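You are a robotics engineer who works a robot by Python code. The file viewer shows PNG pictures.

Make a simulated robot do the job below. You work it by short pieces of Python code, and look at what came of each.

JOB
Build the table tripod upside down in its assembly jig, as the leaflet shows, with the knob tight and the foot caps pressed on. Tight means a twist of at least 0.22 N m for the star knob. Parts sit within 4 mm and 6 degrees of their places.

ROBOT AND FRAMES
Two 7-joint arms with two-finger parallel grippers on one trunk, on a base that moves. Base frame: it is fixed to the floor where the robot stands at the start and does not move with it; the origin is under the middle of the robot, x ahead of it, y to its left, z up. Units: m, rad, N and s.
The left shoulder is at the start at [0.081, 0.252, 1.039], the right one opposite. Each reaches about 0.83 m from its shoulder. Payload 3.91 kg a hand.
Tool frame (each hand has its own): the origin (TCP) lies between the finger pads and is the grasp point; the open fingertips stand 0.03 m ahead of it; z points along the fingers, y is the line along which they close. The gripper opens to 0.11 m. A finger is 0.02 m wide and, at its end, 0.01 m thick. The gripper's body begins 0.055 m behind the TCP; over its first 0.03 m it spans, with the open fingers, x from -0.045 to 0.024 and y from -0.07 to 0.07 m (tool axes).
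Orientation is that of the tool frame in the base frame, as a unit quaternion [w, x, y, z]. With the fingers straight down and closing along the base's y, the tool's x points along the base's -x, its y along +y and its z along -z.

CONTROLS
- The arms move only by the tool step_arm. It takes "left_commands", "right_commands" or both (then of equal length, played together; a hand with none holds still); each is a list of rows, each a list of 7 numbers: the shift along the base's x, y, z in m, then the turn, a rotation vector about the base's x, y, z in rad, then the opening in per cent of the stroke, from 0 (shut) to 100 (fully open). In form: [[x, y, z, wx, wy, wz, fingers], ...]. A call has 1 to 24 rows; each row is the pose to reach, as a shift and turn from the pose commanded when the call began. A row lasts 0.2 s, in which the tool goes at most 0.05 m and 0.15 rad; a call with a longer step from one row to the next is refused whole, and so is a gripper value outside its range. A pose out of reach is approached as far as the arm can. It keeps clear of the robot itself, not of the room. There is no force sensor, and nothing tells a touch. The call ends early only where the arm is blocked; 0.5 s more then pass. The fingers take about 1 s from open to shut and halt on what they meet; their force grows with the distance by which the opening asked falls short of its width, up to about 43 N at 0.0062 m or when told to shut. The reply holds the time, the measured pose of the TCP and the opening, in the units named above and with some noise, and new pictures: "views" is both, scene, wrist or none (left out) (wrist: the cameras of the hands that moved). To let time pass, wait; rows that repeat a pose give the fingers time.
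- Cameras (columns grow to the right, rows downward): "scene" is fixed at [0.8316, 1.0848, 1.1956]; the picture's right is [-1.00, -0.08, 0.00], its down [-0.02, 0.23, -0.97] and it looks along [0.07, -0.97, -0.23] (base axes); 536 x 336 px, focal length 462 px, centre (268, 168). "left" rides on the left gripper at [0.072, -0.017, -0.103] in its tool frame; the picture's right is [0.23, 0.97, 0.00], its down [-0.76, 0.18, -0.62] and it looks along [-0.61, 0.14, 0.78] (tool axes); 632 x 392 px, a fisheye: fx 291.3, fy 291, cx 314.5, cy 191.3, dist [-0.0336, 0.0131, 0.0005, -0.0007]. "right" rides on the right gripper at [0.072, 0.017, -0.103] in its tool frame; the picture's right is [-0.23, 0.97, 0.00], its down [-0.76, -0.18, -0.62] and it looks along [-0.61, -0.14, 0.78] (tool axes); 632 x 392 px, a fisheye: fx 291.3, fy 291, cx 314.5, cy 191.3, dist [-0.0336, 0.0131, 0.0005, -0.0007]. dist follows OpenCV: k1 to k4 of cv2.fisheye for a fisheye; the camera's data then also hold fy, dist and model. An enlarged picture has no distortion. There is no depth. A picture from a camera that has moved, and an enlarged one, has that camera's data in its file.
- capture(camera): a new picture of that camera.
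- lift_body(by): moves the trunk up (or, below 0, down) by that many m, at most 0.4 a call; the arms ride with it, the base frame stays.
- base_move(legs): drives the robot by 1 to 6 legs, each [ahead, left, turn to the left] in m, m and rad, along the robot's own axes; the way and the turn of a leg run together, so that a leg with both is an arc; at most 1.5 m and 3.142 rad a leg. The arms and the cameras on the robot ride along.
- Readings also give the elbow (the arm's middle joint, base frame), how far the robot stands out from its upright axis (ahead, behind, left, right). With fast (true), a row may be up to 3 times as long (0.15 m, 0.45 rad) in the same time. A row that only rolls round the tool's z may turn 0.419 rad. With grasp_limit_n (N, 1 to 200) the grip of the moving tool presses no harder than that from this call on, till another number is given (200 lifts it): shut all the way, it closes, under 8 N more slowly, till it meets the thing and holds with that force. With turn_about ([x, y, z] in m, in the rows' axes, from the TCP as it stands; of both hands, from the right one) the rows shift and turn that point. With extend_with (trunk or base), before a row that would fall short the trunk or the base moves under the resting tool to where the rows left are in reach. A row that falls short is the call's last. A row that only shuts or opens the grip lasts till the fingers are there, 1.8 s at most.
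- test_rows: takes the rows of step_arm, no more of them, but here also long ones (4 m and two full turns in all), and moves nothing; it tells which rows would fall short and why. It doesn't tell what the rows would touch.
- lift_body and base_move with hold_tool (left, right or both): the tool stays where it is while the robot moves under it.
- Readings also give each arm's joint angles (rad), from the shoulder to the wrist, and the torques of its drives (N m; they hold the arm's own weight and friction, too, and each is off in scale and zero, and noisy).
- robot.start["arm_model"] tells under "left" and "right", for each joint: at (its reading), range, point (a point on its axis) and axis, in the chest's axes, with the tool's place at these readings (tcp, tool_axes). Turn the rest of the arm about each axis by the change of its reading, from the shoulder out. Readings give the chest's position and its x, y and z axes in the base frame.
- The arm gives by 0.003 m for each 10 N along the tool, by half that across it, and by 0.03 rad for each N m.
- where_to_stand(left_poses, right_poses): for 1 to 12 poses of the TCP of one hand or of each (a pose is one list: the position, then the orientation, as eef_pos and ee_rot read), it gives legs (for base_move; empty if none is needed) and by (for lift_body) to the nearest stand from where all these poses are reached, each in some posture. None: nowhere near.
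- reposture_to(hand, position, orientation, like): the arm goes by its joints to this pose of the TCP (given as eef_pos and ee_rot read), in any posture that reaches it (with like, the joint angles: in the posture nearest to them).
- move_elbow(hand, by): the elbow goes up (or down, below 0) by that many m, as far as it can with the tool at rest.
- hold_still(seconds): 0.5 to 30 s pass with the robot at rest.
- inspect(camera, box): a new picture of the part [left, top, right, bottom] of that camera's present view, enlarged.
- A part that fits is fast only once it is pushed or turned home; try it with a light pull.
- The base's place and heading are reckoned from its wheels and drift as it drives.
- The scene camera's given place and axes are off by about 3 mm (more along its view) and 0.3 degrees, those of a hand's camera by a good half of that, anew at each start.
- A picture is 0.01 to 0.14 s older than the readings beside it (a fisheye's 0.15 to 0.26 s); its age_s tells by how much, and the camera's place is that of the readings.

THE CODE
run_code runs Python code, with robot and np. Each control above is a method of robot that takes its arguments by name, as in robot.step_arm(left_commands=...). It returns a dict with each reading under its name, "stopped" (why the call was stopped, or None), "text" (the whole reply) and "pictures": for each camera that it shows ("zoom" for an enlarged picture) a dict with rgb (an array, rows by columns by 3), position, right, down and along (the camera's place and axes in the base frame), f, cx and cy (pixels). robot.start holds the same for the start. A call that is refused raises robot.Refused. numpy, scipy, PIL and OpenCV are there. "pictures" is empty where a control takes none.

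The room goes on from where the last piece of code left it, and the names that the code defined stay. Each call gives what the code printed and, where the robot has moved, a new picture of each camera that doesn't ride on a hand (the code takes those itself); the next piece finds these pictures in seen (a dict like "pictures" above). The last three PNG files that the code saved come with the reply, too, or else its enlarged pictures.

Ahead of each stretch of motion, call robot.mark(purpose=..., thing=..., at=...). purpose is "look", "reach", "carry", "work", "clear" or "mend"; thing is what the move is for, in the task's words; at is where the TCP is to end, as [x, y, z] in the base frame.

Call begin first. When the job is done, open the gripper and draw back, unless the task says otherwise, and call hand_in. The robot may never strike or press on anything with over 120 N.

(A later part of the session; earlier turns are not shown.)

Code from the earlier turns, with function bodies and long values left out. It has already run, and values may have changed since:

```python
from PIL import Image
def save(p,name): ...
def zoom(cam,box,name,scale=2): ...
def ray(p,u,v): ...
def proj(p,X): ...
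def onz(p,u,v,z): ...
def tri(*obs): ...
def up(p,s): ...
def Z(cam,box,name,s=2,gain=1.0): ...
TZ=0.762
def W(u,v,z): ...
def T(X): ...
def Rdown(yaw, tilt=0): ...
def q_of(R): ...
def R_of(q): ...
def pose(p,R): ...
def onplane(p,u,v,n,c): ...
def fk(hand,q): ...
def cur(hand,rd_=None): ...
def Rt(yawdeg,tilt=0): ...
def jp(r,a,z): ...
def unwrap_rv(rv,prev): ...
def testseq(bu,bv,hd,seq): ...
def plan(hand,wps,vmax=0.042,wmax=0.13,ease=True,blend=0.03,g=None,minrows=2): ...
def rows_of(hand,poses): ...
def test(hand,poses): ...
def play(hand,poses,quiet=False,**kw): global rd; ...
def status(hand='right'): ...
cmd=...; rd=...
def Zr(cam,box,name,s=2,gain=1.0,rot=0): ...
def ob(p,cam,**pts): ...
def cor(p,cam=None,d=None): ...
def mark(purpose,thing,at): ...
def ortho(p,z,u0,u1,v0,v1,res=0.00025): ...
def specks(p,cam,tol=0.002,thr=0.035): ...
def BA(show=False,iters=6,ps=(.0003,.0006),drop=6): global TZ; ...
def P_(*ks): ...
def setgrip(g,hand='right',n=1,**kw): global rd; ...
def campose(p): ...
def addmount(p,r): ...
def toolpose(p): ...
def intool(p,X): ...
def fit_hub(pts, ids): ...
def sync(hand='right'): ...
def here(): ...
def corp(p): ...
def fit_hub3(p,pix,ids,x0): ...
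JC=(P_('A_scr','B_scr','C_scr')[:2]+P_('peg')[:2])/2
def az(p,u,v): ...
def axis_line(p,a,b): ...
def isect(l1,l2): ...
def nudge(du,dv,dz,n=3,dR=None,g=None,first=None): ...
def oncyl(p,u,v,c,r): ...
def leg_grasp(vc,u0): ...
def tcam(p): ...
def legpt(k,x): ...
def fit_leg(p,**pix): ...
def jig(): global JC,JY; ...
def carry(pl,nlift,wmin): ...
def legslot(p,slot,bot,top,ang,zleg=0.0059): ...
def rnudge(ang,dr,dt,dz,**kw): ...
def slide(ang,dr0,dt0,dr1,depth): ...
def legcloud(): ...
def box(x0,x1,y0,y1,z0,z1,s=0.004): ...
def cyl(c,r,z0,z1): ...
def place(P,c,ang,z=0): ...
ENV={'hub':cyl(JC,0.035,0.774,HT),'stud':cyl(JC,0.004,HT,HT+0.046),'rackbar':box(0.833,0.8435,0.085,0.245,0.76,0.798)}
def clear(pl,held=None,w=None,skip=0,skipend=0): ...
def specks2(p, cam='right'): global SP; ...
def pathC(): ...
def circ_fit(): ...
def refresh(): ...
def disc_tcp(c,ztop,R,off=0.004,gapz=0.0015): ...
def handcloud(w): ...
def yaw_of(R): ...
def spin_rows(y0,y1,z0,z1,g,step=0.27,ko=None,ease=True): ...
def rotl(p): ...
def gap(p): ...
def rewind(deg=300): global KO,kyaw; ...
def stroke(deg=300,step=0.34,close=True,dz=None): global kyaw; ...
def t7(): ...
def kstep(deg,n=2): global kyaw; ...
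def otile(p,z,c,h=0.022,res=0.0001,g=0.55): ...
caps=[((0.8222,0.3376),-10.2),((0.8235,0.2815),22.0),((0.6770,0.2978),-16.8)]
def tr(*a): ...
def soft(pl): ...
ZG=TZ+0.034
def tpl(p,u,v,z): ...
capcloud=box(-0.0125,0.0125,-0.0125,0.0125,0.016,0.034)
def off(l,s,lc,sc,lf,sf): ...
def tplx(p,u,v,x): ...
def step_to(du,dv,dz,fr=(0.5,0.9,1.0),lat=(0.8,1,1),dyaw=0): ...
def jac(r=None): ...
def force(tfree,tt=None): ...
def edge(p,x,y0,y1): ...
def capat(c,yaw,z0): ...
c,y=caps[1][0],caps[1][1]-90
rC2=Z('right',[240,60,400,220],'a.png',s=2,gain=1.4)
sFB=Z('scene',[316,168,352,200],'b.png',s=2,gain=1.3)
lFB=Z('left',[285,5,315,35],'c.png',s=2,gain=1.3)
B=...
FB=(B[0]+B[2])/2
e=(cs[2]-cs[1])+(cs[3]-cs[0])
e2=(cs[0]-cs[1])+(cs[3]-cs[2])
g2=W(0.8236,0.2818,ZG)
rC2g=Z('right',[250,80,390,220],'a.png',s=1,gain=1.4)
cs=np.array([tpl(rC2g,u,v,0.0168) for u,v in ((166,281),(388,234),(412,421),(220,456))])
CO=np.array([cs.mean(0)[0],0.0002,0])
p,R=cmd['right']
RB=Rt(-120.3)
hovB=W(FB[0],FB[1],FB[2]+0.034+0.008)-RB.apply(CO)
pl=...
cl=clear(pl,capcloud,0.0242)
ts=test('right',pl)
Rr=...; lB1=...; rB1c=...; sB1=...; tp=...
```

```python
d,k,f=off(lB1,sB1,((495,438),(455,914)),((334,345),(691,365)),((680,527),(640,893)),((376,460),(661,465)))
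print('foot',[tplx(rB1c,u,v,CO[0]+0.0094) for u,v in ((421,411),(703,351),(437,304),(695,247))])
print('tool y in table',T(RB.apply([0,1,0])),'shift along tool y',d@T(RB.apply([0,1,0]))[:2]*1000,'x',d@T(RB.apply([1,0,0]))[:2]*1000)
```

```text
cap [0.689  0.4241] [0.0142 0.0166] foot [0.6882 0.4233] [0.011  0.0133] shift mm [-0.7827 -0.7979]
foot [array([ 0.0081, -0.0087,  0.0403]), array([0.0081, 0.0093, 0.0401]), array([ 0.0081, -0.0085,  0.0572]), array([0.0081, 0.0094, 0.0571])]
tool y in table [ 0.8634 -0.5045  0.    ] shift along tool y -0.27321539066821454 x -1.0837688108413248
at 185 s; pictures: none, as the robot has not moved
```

```python
tfB=list(rd['right_joint torques'])
mark('carry','foot cap',cmd['right'][0]+W(-0.00065,-0.00085,-0.0115))
step_to(-0.00065,-0.00085,-0.0115,fr=(0.25,0.5,0.72,0.92,1.0),lat=(0.8,1,1,1,1))
print(force(tfB))
sB2=Z('scene',[316,168,352,200],'a.png',s=2,gain=1.3); sB2['cam']='scene'
lB2=Z('left',[285,5,315,35],'b.png',s=1,gain=1.3); lB2['cam']='left'
```

```text
t=186.3 right T[0.6883 0.423  0.9886] err_mm[-0.  -0.4 -0. ] rot_deg[ 0.23 -0.11  0.17] w=0.0242 q=[1.885, 0.888, -1.567, 2.304, -1.616, 1.562, 0.661] tau=[11.64, -0.49, 6.09, 0.5, -0.1, -0.2, 0.02] elbowT[0.7008 0.1161 1.1818]
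[-1.   1.9  1.2]
at 186 s; pictures: scene, a.png, b.png
```

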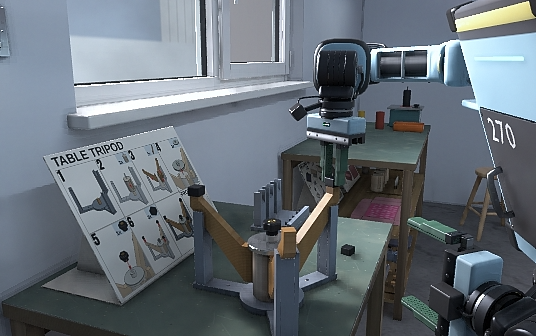

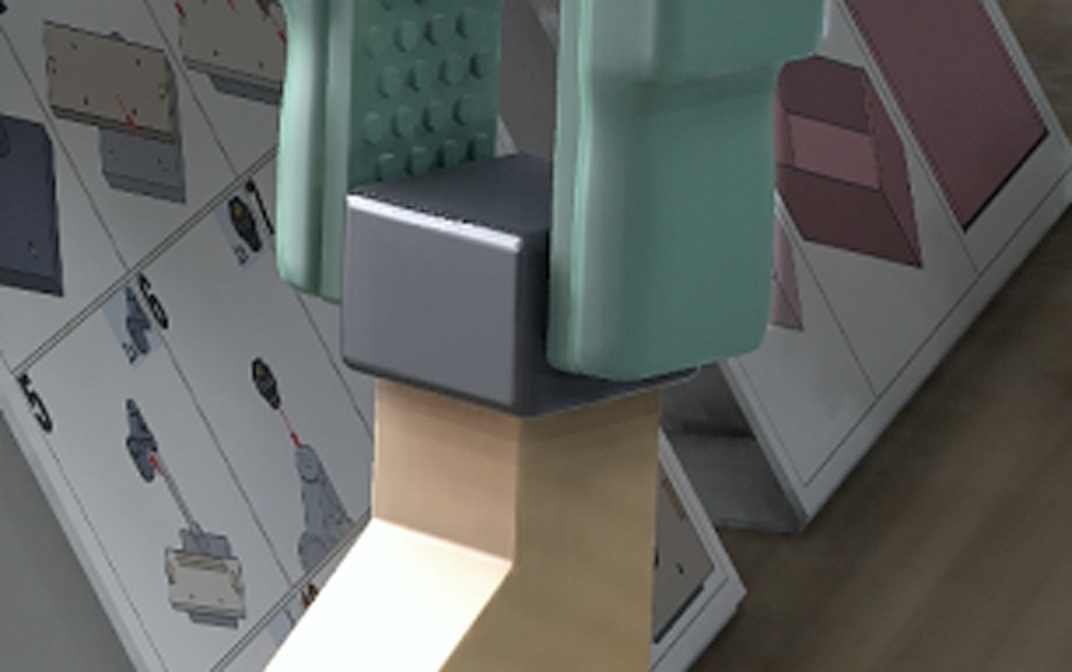

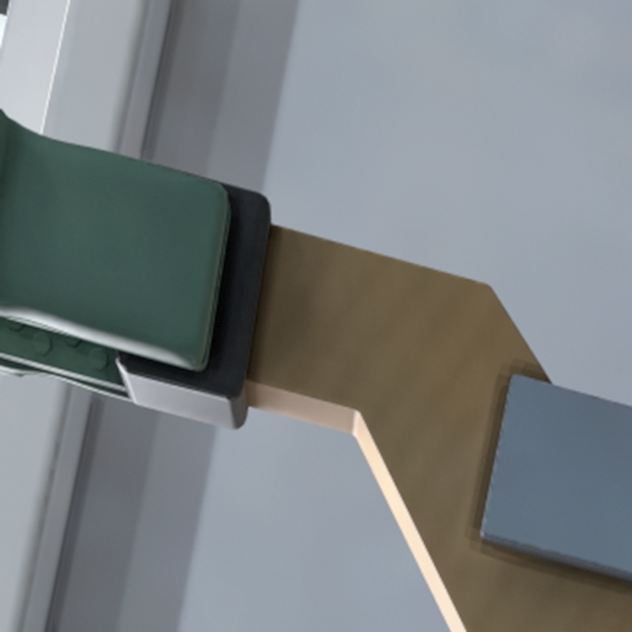

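```python
mark('work','foot cap',cmd['right'][0]+W(0,0,-0.009))
step_to(0,0,-0.008,fr=(0.35,0.7,1.0),lat=(1,1,1))
print(force(tfB))
sB3=Z('scene',[316,168,352,200],'a.png',s=2,gain=1.3); sB3['cam']='scene'
step_to(0,0,-0.012,fr=(0.35,0.7,0.92,1.0),lat=(1,1,1,1))
print(force(tfB))
sB4=Z('scene',[316,168,352,200],'b.png',s=2,gain=1.3); sB4['cam']='scene'
lB4=Z('left',[285,5,315,35],'c.png',s=2,gain=1.3); lB4['cam']='left'
print([edge(s,450,340,600) for s in (sB2,sB3,sB4)])
```

```text
t=187.1 right T[0.6885 0.4232 0.9803] err_mm[ 0.1 -0.2 -0.3] rot_deg[ 0.3  -0.2   0.17] w=0.0242 q=[1.868, 0.888, -1.578, 2.302, -1.641, 1.553, 0.661] tau=[10.29, 0.22, 5.24, -0.02, -0.25, -0.39, -0.02] elbowT[0.7013 0.116  1.1755]
[ 0.4  1.3 -3.2]
t=188.0 right T[0.6899 0.4221 0.9785] err_mm[ 1.6 -1.3  9.9] rot_deg[ 0.34 -0.61  0.28] w=0.0242 q=[1.861, 0.89, -1.578, 2.304, -1.653, 1.55, 0.661] tau=[4.96, -1.37, 0.12, 1.25, 0.0, -0.86, -0.04] elbowT[0.7002 0.1141 1.175 ]
[ -3.8   4.  -19.4]
[397, 477, 492]
at 188 s; pictures: scene, a.png, b.png, c.png
```

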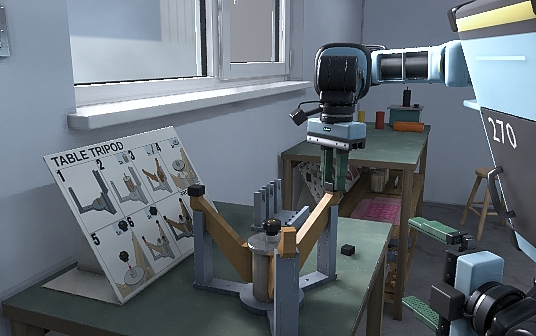

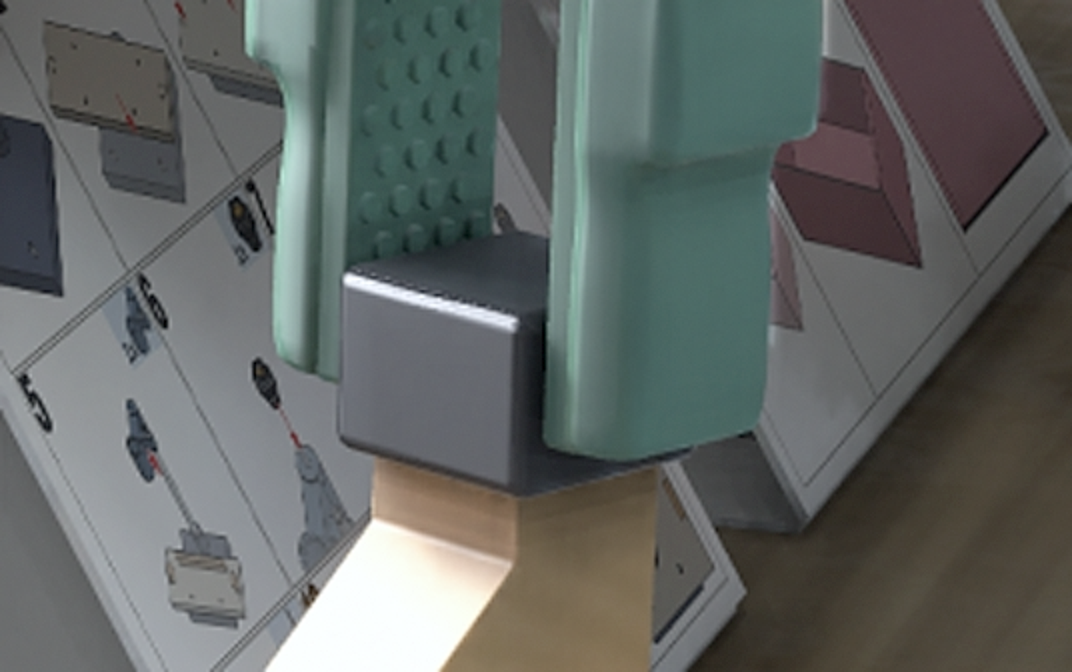

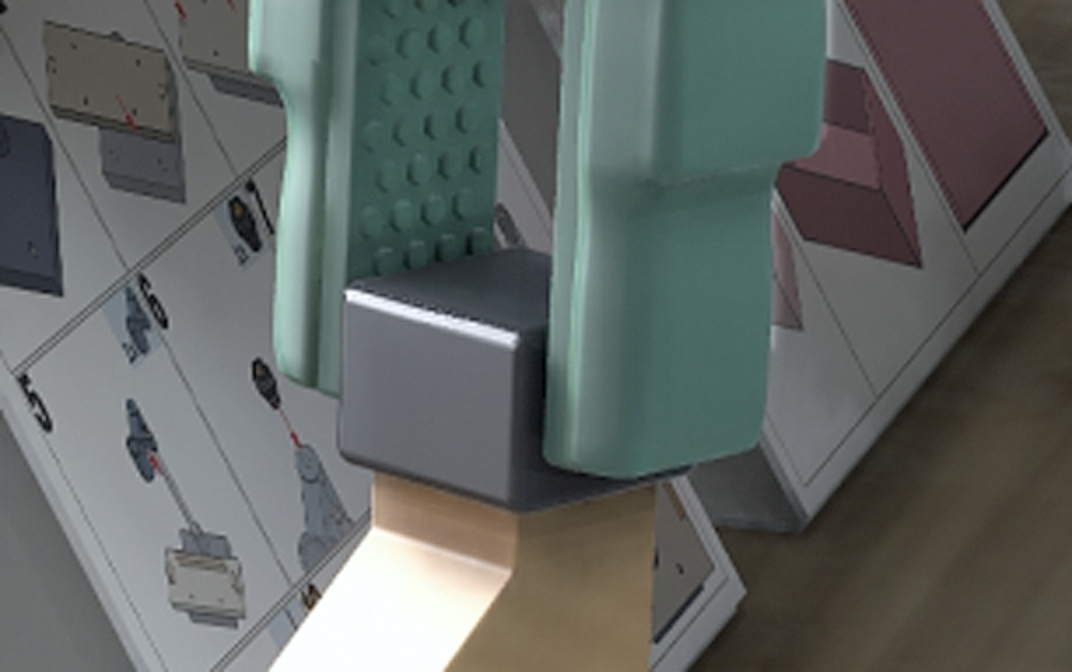

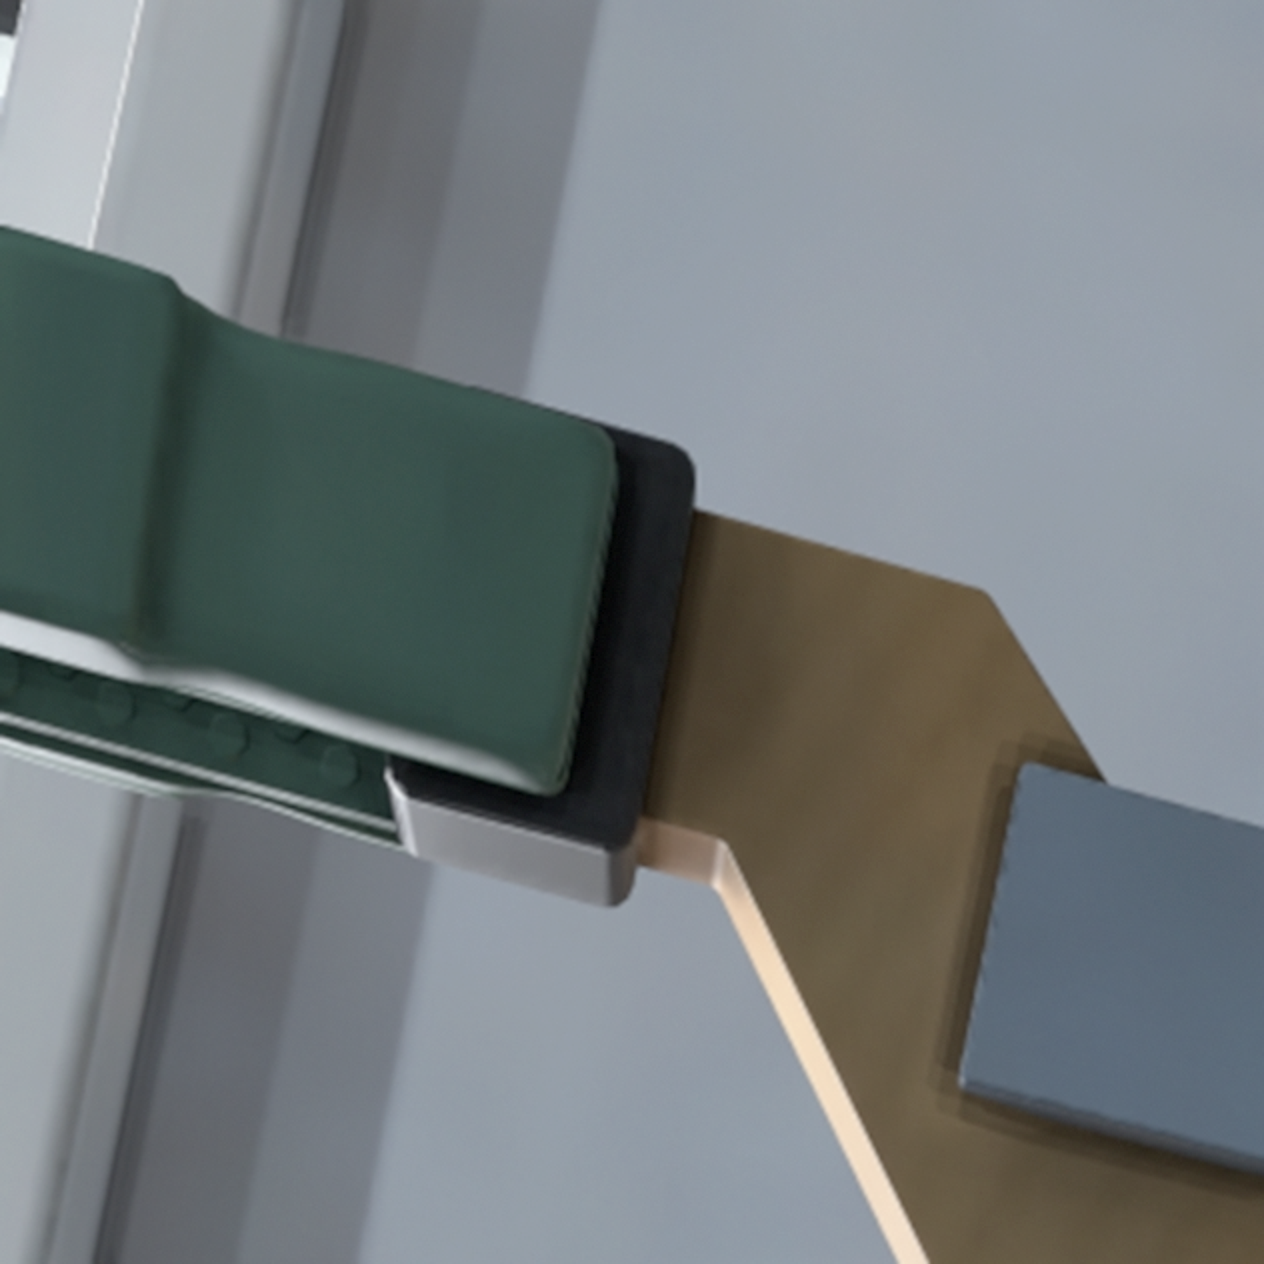

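```python
mark('work','foot cap',cmd['right'][0]*[1,1,0]+[0,0,0.9785])
step_to(0,0,-0.010,fr=(0.4,0.8,1.0),lat=(1,1,1))
print(force(tfB))
sB5=Z('scene',[316,168,352,200],'a.png',s=2,gain=1.3); sB5['cam']='scene'
zs=rd['right_eef_pos'][2]; print(zs)
zt=min(0.9812,zs+0.0034)
step_to(0,0,zt-cmd['right'][0][2],fr=(0.3,0.62,0.85,0.96,1.0),lat=(1,)*5)
print(force(tfB))
sB6=Z('scene',[316,168,352,200],'b.png',s=2,gain=1.3); sB6['cam']='scene'
print([edge(s,450,340,600) for s in (sB4,sB5,sB6)])
```

```text
t=188.9 right T[0.6897 0.4222 0.9781] err_mm[ 1.4 -1.2 19.5] rot_deg[ 0.53 -1.04  0.02] w=0.0243 q=[1.855, 0.89, -1.576, 2.306, -1.663, 1.548, 0.663] tau=[-2.86, -1.11, -5.51, -0.33, -0.39, -2.28, -0.01] elbowT[0.6975 0.1151 1.1747]
[ -0.5   7.8 -45.4]
0.9781
t=190.1 right T[0.6893 0.4232 0.9805] err_mm[ 0.9 -0.2 -0.7] rot_deg[ 0.34 -0.61  0.02] w=0.0242 q=[1.859, 0.89, -1.567, 2.311, -1.651, 1.557, 0.67] tau=[11.84, -0.26, 6.28, 1.32, 0.37, 0.23, -0.12] elbowT[0.6975 0.1151 1.1747]
[-3.4 -0.3  4. ]
[492, 494, 479]
at 190 s; pictures: scene, a.png, b.png
```

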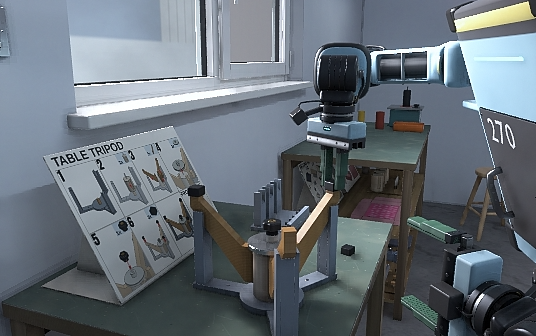

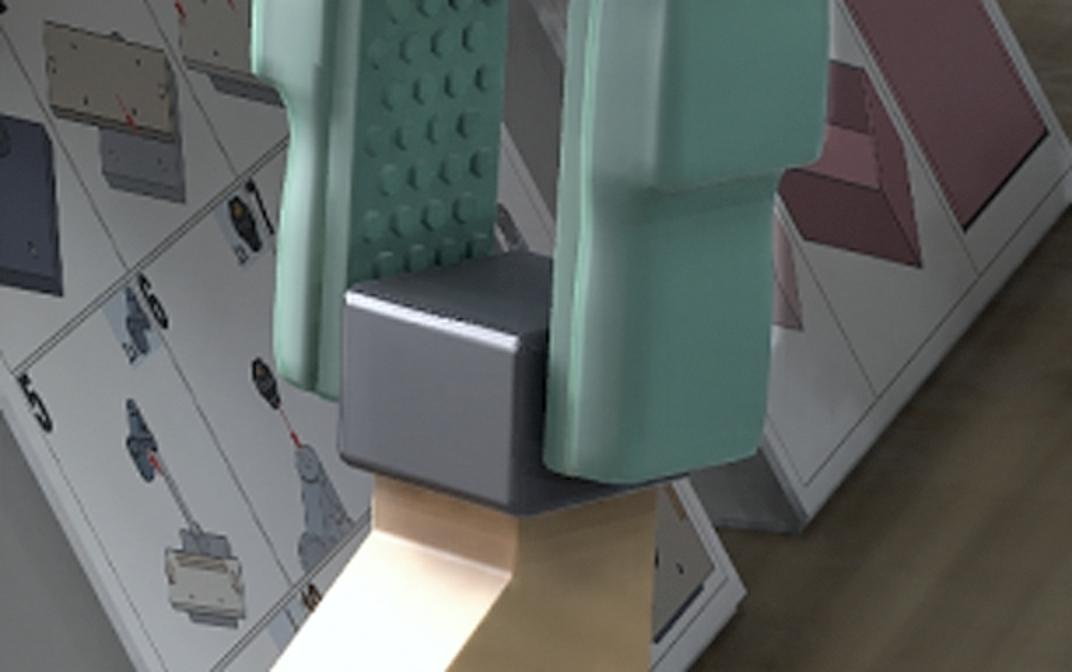

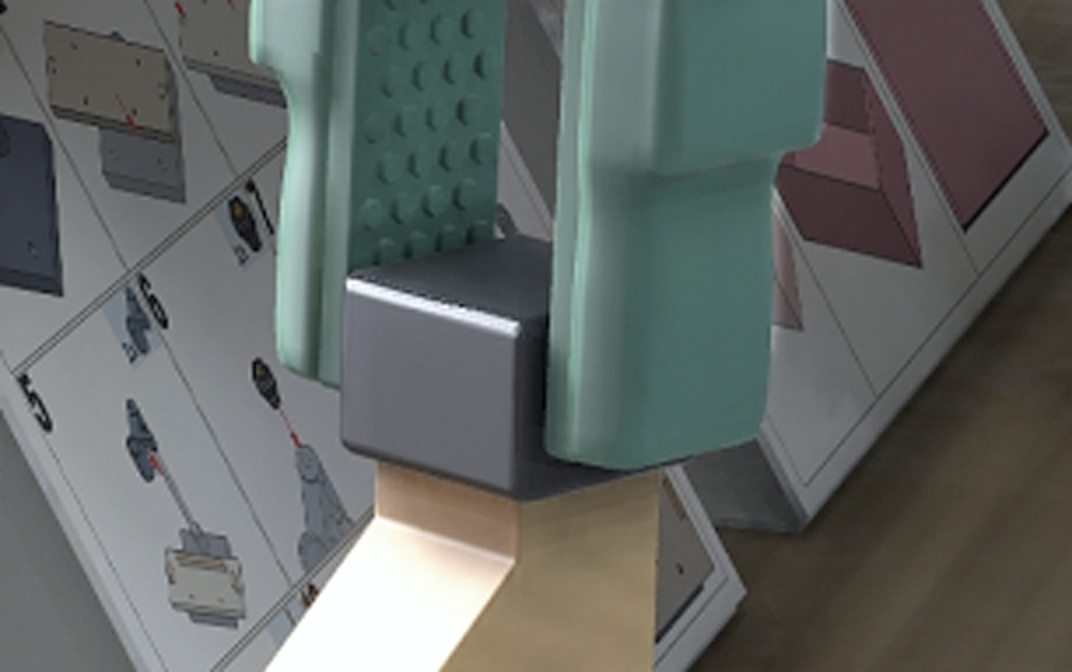

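```python
ENV['capB']=capat(FB,-120.3,0.9455)
p,R=cmd['right']
mark('clear','foot cap',p+np.array([0,0,0.03]))
play('right',[(p+[0,0,-0.001],R,0),(p+[0,0,-0.001],R,38)])
p,R=cmd['right']
c,y=caps[2][0],caps[2][1]-90
hov=W(c[0],c[1],0.835)
pl=soft(plan('right',[(p+np.array([0,0,0.035]),R,38),(W(0.69,0.345,0.985),Rt(-112),38),(W(c[0]+0.004,c[1],0.905),Rt(y),38),(hov,Rt(y),38)],vmax=0.04,wmax=0.135,blend=0.015))
cl=clear(pl); ts=test('right',pl); print(len(pl),cl,ts)
print(clear(pl+[(W(c[0],c[1],ZG),Rt(y),34)],skip=len(pl)), clear(pl,skip=3))
for a in pl: print(T(a[0]))
```

```text
t=191.3 right T[0.6897 0.4233 0.9805] err_mm[ 1.3 -0.1  0.3] rot_deg[ 0.23 -0.11 -0.08] w=0.0421 q=[1.857, 0.887, -1.567, 2.302, -1.642, 1.559, 0.663] tau=[11.2, -0.12, 5.3, 0.27, -0.27, -0.21, 0.0] elbowT[0.7016 0.1143 1.1788]
10 {'postB': (0.031, 10), 'legB': (0.011, 1), 'capB': (0.008, 1)} every row is in reach
{'postB': (0.031, 11), 'legB': (0.03, 11), 'capB': (0.024, 11)} {'legB': (0.03, 10), 'capB': (0.024, 8), 'postB': (0.031, 10)}
[0.6884 0.4234 0.9928]
[0.6886 0.4117 1.0104]
[0.6893 0.3769 0.9973]
[0.6894 0.3444 0.9807]
[0.686  0.3242 0.9497]
[0.6824 0.3052 0.9175]
[0.6797 0.2978 0.8819]
[0.6777 0.2978 0.8475]
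[0.6771 0.2978 0.8375]
[0.677  0.2978 0.835 ]
at 191 s; pictures: scene
```

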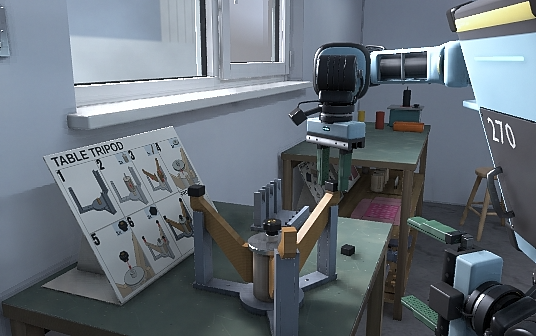

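```python
mark('reach','foot cap',W(c[0],c[1],ZG))
play('right',pl)
rC3=Z('right',[240,60,400,220],'a.png',s=2,gain=1.4); rC3['cam']='right'
Image.fromarray(otile(rC3,TZ+0.018,c)).save('a.png')
sFC=Z('scene',[270,216,306,248],'b.png',s=2,gain=1.3); sFC['cam']='scene'
lFC=Z('left',[238,200,272,234],'c.png',s=2,gain=1.3); lFC['cam']='left'
tp,Rr=here(); print(T(tp),yaw_of(Rr))
```

```text
t=193.7 right T[0.678  0.2993 0.8345] err_mm[ 1.   1.5 -0.5] rot_deg[0.   0.   0.22] w=0.0421 q=[1.539, 1.244, -1.773, 2.293, -2.061, 1.243, 0.155] tau=[8.04, 3.86, 5.14, 2.07, -0.12, -0.16, -0.03] elbowT[0.6132 0.0179 1.1353]
[0.6775 0.298  0.8345] -106.5533881244429
at 194 s; pictures: scene, a.png, b.png, c.png
```

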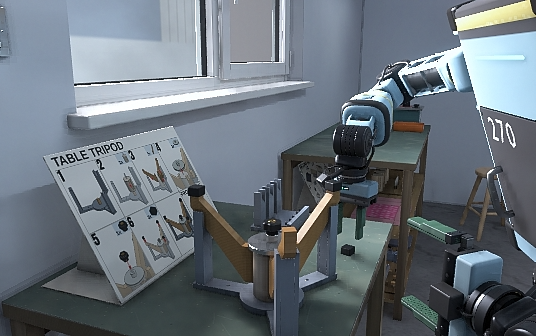

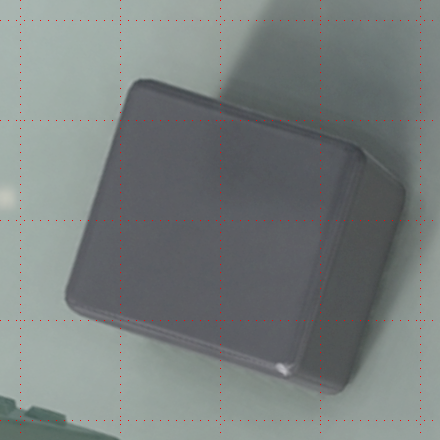

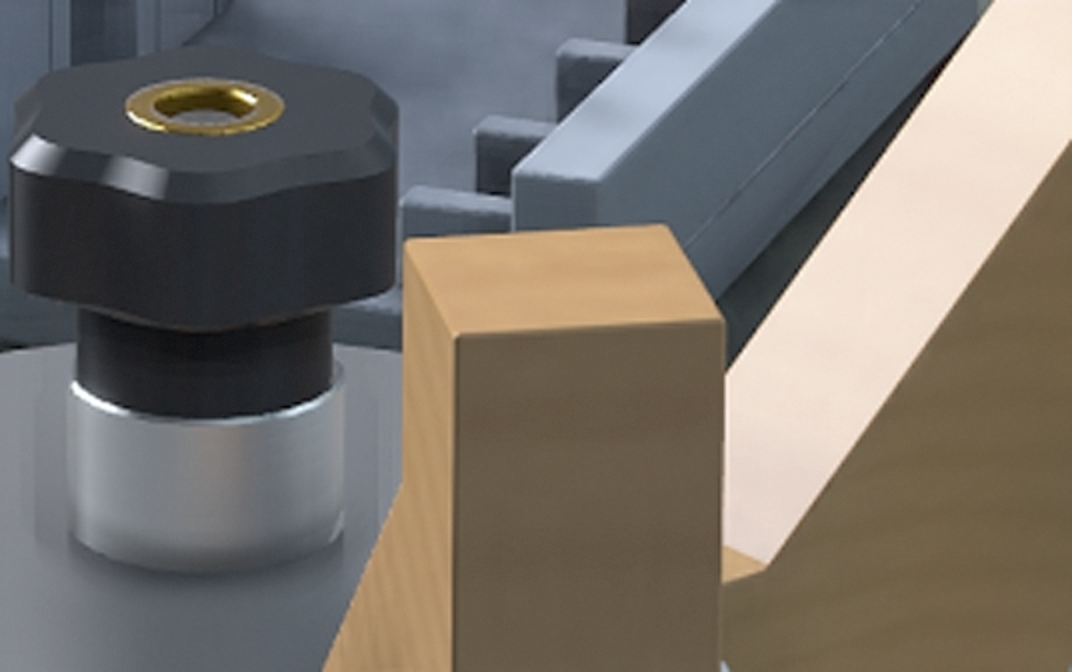

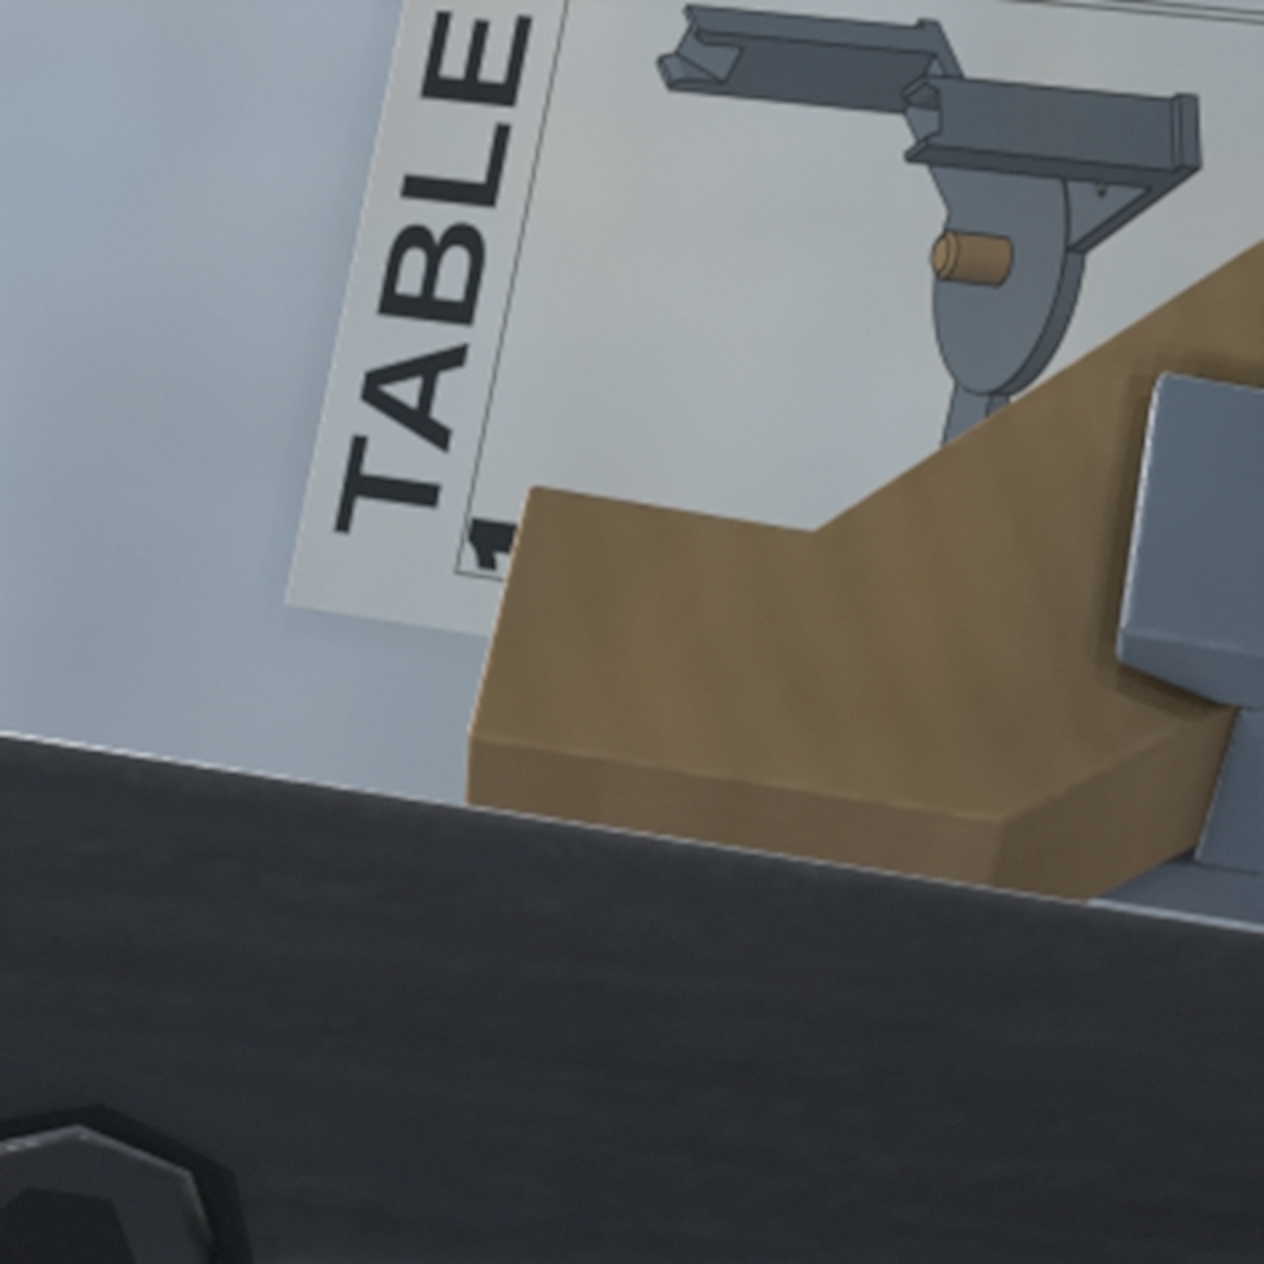

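```python
Cc=[T(tri((cor(sFC),*s),(cor(lFC),*l))[0]) for s,l in (((665,225),(532,486)),((724,319),(471,735)))]
print(np.array(Cc)); zC=np.mean(Cc,0)[2]
cs=np.array([T(onz(cor(sFC),u,v,zC)) for u,v in ((405,240),(665,225),(724,319),(457,335))]); print(cs,cs.mean(0))
FC=np.mean(Cc,0)+0.00925*np.array([np.cos(np.radians(29.6)),np.sin(np.radians(29.6)),0]); print(FC)
e=(cs[2]-cs[1])+(cs[3]-cs[0]); e2=(cs[0]-cs[1])+(cs[3]-cs[2]); print(np.degrees(np.arctan2(e[1],e[0])),np.degrees(np.arctan2(e2[1],e2[0]))+90, np.degrees(np.arctan2(FC[1]-JC[1],FC[0]-JC[0])))
g3=W(0.6770,0.2973,ZG)
mark('reach','foot cap',g3)
pl=plan('right',[(g3,Rt(y-0.3),34)],vmax=0.02)
play('right',pl+[(g3,Rt(y-0.3),0)])
rC3g=Z('right',[250,80,390,220],'a.png',s=1,gain=1.4); rC3g['cam']='right'
tp,Rr=here(); print(T(tp),yaw_of(Rr))
```

```text
[[0.6867 0.6764 0.9586]
 [0.6772 0.6924 0.9586]]
[[0.7027 0.6858 0.9586]
 [0.6867 0.6763 0.9586]
 [0.6773 0.6921 0.9586]
 [0.6933 0.7017 0.9586]] [0.69   0.689  0.9586]
[0.69   0.689  0.9586]
120.6622518193949 120.89963896832035 119.90013223650786
t=195.8 right T[0.6772 0.2967 0.7945] err_mm[ 0.2 -0.6 -0.9] rot_deg[ 0.    0.   -0.05] w=0.0238 q=[1.457, 1.199, -1.798, 2.211, -2.143, 1.169, 0.173] tau=[7.86, 4.07, 4.61, 2.75, -0.1, -0.17, 0.03] elbowT[0.6179 0.0277 1.1214]
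[0.6779 0.2983 0.7958] -107.0901076325964
at 196 s; pictures: scene, a.png
```

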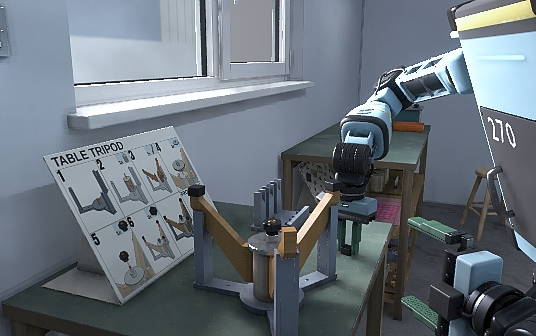

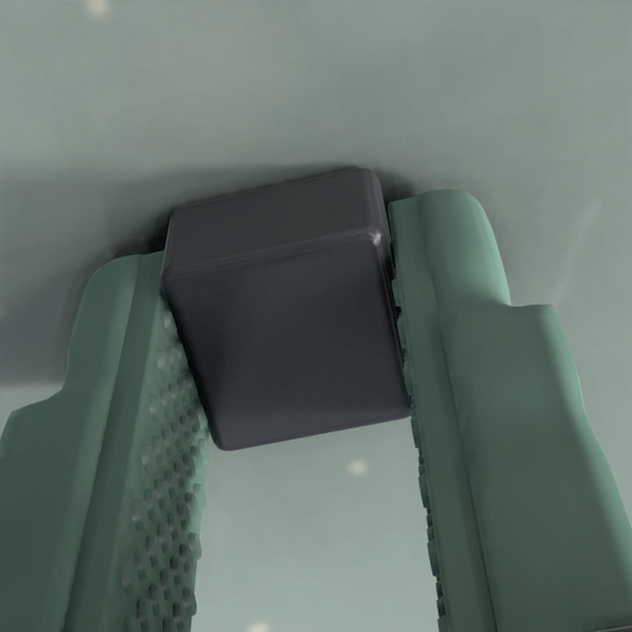

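```python
cs=np.array([tpl(rC3g,u,v,0.0165) for u,v in ((161,277),(388,229),(413,416),(217,452))]); print(cs,cs.mean(0))
CO=np.array([cs.mean(0)[0],0.0002,0])
p,R=cmd['right']; RC=Rt(-59.7)
hovC=W(FC[0],FC[1],FC[2]+0.034+0.008)-RC.apply(CO)
pl=soft(plan('right',[(p+W(0.012,-0.003,0.09),R,0),(W(0.725,0.33,0.975),Rt(-98),0),(W(0.735,0.44,1.025),Rt(-85),0),(hovC+W(0.004,-0.022,0.022),RC,0),(hovC,RC,0)],vmax=0.042,wmax=0.135,blend=0.02))
cl=clear(pl,capcloud,0.0242); cl2=clear(pl,capcloud,0.0242,skipend=4); ts=test('right',pl); print(len(pl),cl,cl2,ts)
if 'every row' in str(ts) and min(v[0] for v in cl.values())>0.006 and min(v[0] for v in cl2.values())>0.018:
    mark('carry','foot cap',hovC-np.array([0,0,0.02]))
    play('right',pl+[pl[-1]])
    sC1=Z('scene',[270,208,306,240],'a.png',s=2,gain=1.3); sC1['cam']='scene'
    lC1=Z('left',[230,198,264,232],'b.png',s=2,gain=1.3); lC1['cam']='left'
    rC1c=Z('right',[250,80,390,220],'c.png',s=2,gain=1.4); rC1c['cam']='right'
    tp,Rr=here(); print(T(tp),yaw_of(Rr))
```

```text
[[ 0.0115 -0.012   0.0165]
 [ 0.0115  0.013   0.0165]
 [-0.0127  0.0117  0.0165]
 [-0.0125 -0.0122  0.0165]] [-0.0005  0.0001  0.0165]
17 {'postB': (0.032, 1), 'legB': (0.023, 8), 'capB': (0.017, 8), 'legC': (0.009, 17)} {'postB': (0.032, 1), 'legB': (0.023, 8), 'capB': (0.017, 8)} every row is in reach
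at 196 s; pictures: scene
```

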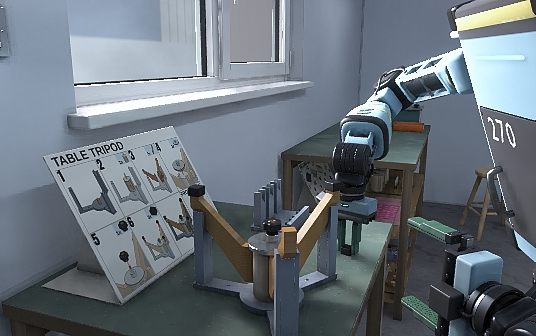

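```python
pl=soft(plan('right',[(p+W(0.012,-0.003,0.09),R,0),(W(0.73,0.33,0.985),Rt(-98),0),(W(0.742,0.43,1.035),Rt(-85),0),(hovC+W(0.004,-0.022,0.022),RC,0),(hovC,RC,0)],vmax=0.042,wmax=0.135,blend=0.02))
cl=clear(pl,capcloud,0.0242); cl2=clear(pl,capcloud,0.0242,skipend=4); ts=test('right',pl); print(len(pl),cl,cl2,ts)
if 'every row' in str(ts) and min(v[0] for v in cl.values())>0.006 and min(v[0] for v in cl2.values())>0.018:
    mark('carry','foot cap',hovC-np.array([0,0,0.02]))
    play('right',pl+[pl[-1]])
    sC1=Z('scene',[270,208,306,240],'a.png',s=2,gain=1.3); sC1['cam']='scene'
    lC1=Z('left',[230,198,264,232],'b.png',s=2,gain=1.3); lC1['cam']='left'
    rC1c=Z('right',[250,80,390,220],'c.png',s=2,gain=1.4); rC1c['cam']='right'
    tp,Rr=here(); print(T(tp),yaw_of(Rr))
```

```text
17 {'postB': (0.032, 1), 'legB': (0.031, 1), 'capB': (0.027, 2), 'legC': (0.009, 17)} {'postB': (0.032, 1), 'legB': (0.031, 1), 'capB': (0.027, 2)} every row is in reach
t=199.7 right T[0.6907 0.6882 0.999 ] err_mm[ 1.1 -1.2 -1.6] rot_deg[-0.13  0.3   0.15] w=0.0238 q=[1.918, 0.061, -1.56, 1.553, -1.58, 1.58, -0.321] tau=[16.04, -1.02, 6.9, 0.04, -0.09, -0.06, 0.0] elbowT[0.7261 0.3804 1.1869]
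[0.6899 0.6872 0.9989] -59.46139111719252
at 200 s; pictures: scene, a.png, b.png, c.png
```

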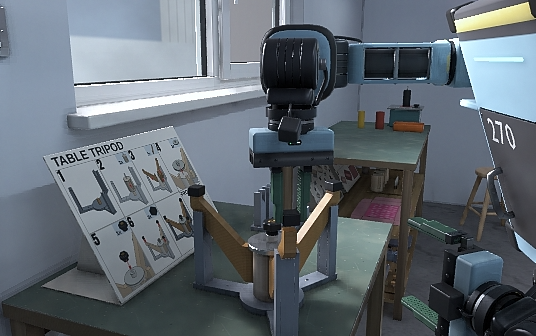

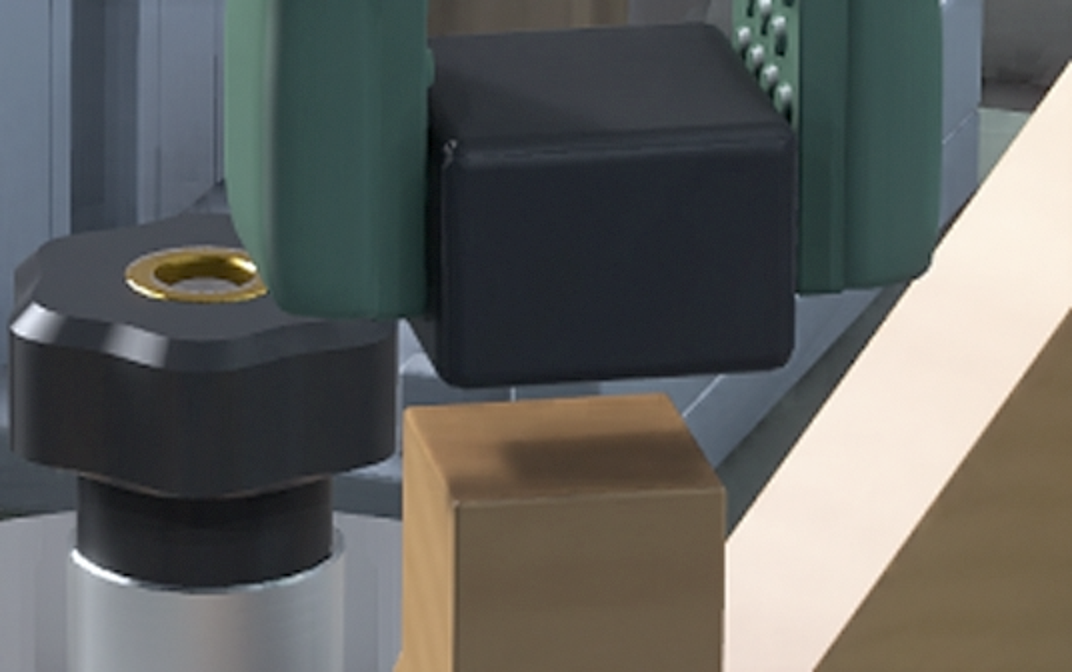

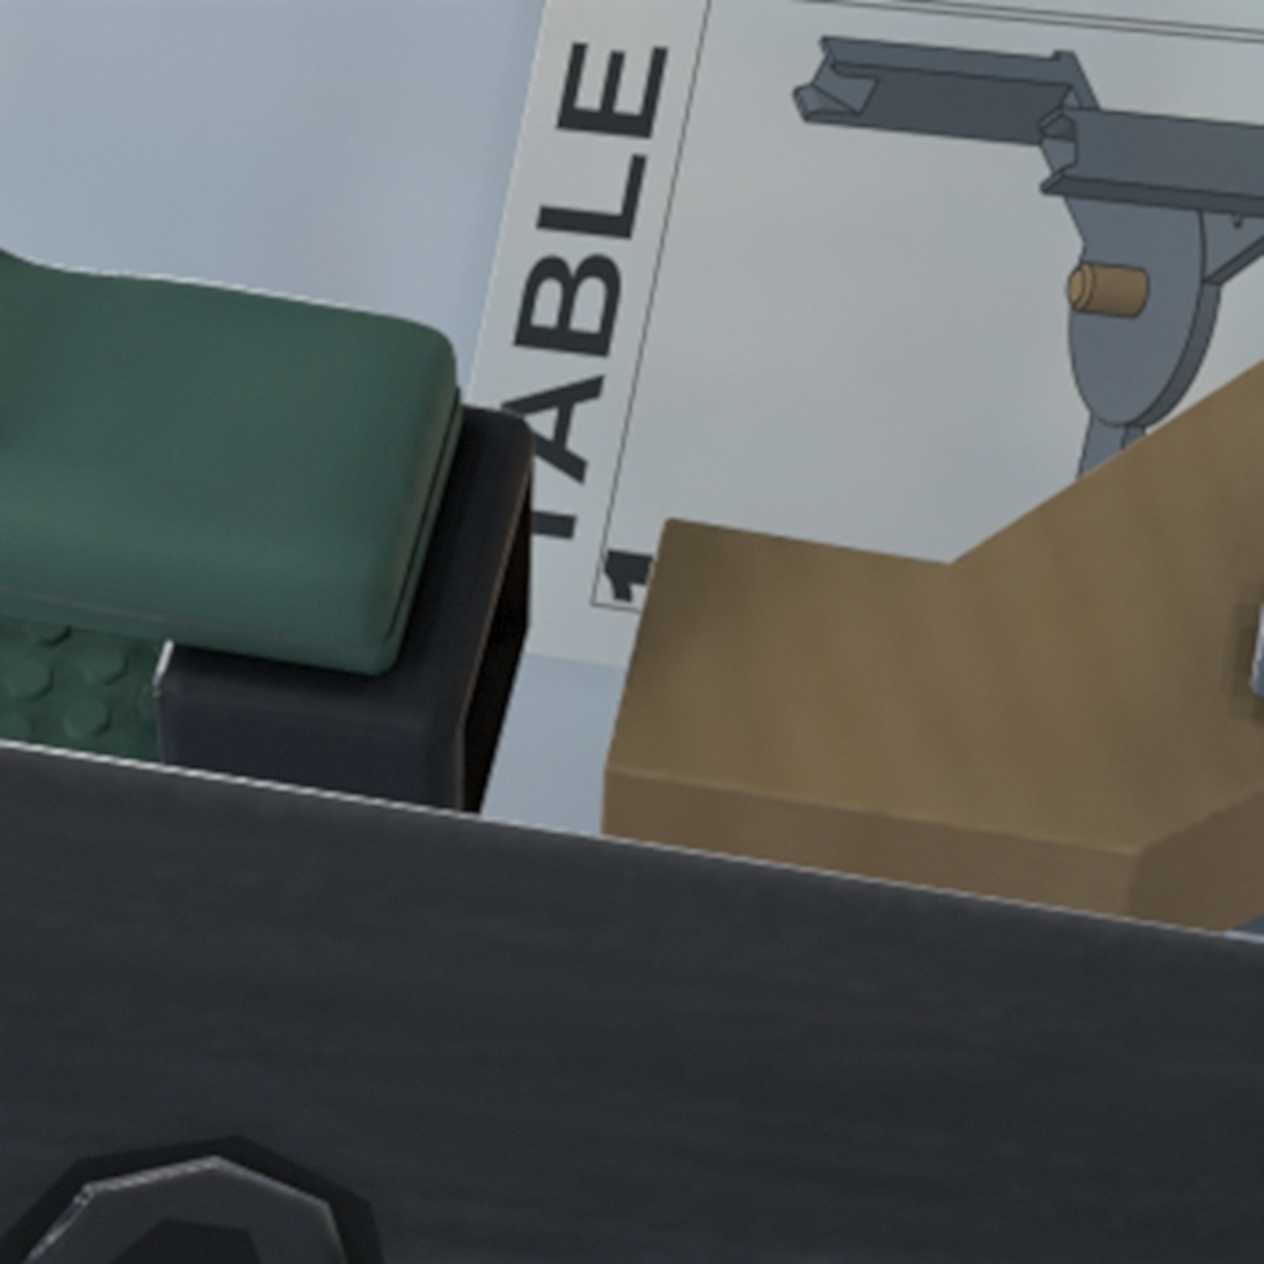

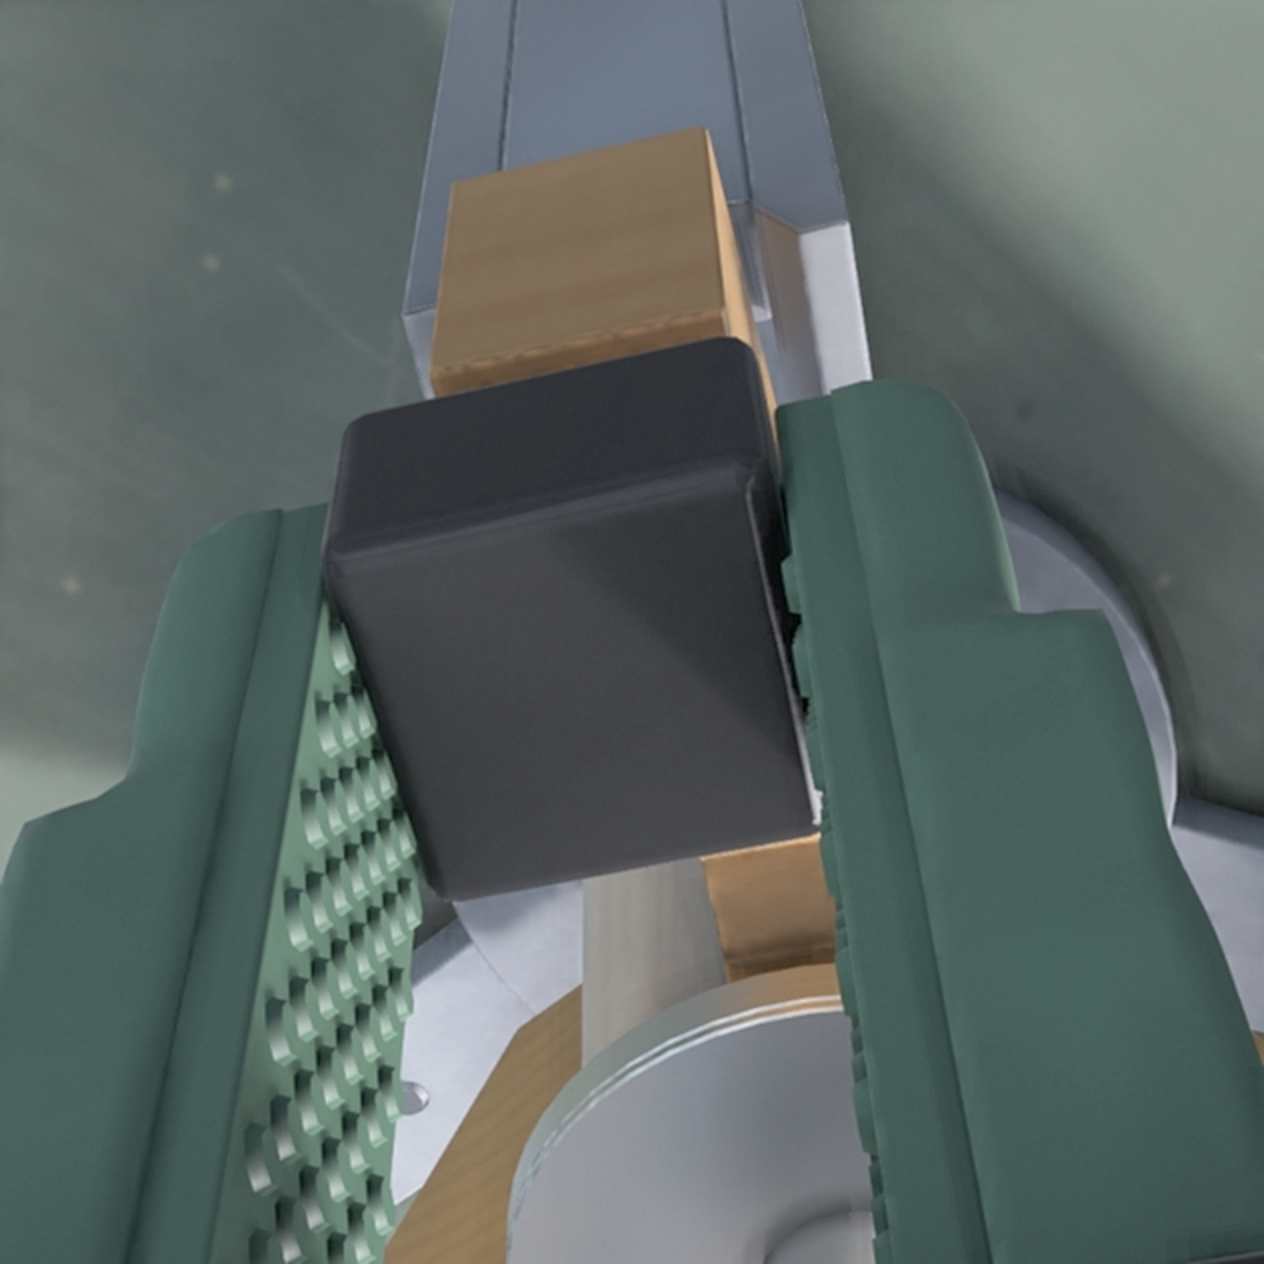

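```python
def fit_sq(obs,yaw,a,r,c0):
    A=[];b=[]
    for p,uv in obs:
        o,ang=az(p,*uv); n=np.array([-np.sin(ang),np.cos(ang)]); s=np.sign(n@(np.array(c0)-o)); th=ang-np.radians(yaw)
        A.append(n); b.append(n@o+s*(a*(abs(np.cos(th))+abs(np.sin(th)))+r))
    return np.linalg.lstsq(np.array(A),np.array(b),rcond=None)[0]
k=fit_sq([(sC1,(794,300)),(lC1,(490,409))],120.4,0.011,0.0014,FC[:2])
f=fit_sq([(sC1,(724,510)),(lC1,(700,523))],120.4,0.0094,0,FC[:2])
d=f-k; print(k,f,d*1000,'tool y',d@T(RC.apply([0,1,0]))[:2]*1000,'x',d@T(RC.apply([1,0,0]))[:2]*1000)
print('foot',[tplx(rC1c,u,v,CO[0]+0.0094) for u,v in ((432,370),(724,309),(453,183),(706,127))])
print('foot on z',[tpl(rC1c,u,v,0.0405) for u,v in ((432,370),(724,309))])
```

```text
[0.6891 0.6882] [0.6899 0.6895] [0.8343 1.2094] tool y 1.330500327144076 x 0.6232939895791891
foot [array([ 0.0089, -0.008 ,  0.0444]), array([0.0089, 0.0109, 0.0439]), array([ 0.0089, -0.0081,  0.078 ]), array([0.0089, 0.0111, 0.0775])]
foot on z [array([ 0.0105, -0.0074,  0.0405]), array([0.0103, 0.011 , 0.0405])]
at 200 s; pictures: none, as the robot has not moved
```

```python
tfC=list(rd['right_joint torques'])
mark('carry','foot cap',cmd['right'][0]+W(0.0008,0.0010,-0.007))
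step_to(0.0008,0.0010,-0.007)
sC2=Z('scene',[270,208,306,240],'a.png',s=2,gain=1.3); sC2['cam']='scene'
lC2=Z('left',[230,198,264,232],'b.png',s=2,gain=1.3); lC2['cam']='left'
rC2c=Z('right',[250,80,390,220],'c.png',s=2,gain=1.4); rC2c['cam']='right'
```

```text
t=200.9 right T[0.6902 0.6895 0.9929] err_mm[-0.2 -0.9 -0.7] rot_deg[0.02 0.36 0.15] w=0.0238 q=[1.908, 0.058, -1.569, 1.543, -1.59, 1.569, -0.326] tau=[16.11, -0.61, 6.85, 0.29, 0.04, 0.02, -0.01] elbowT[0.7257 0.3852 1.1802]
at 201 s; pictures: scene, a.png, b.png, c.png
```

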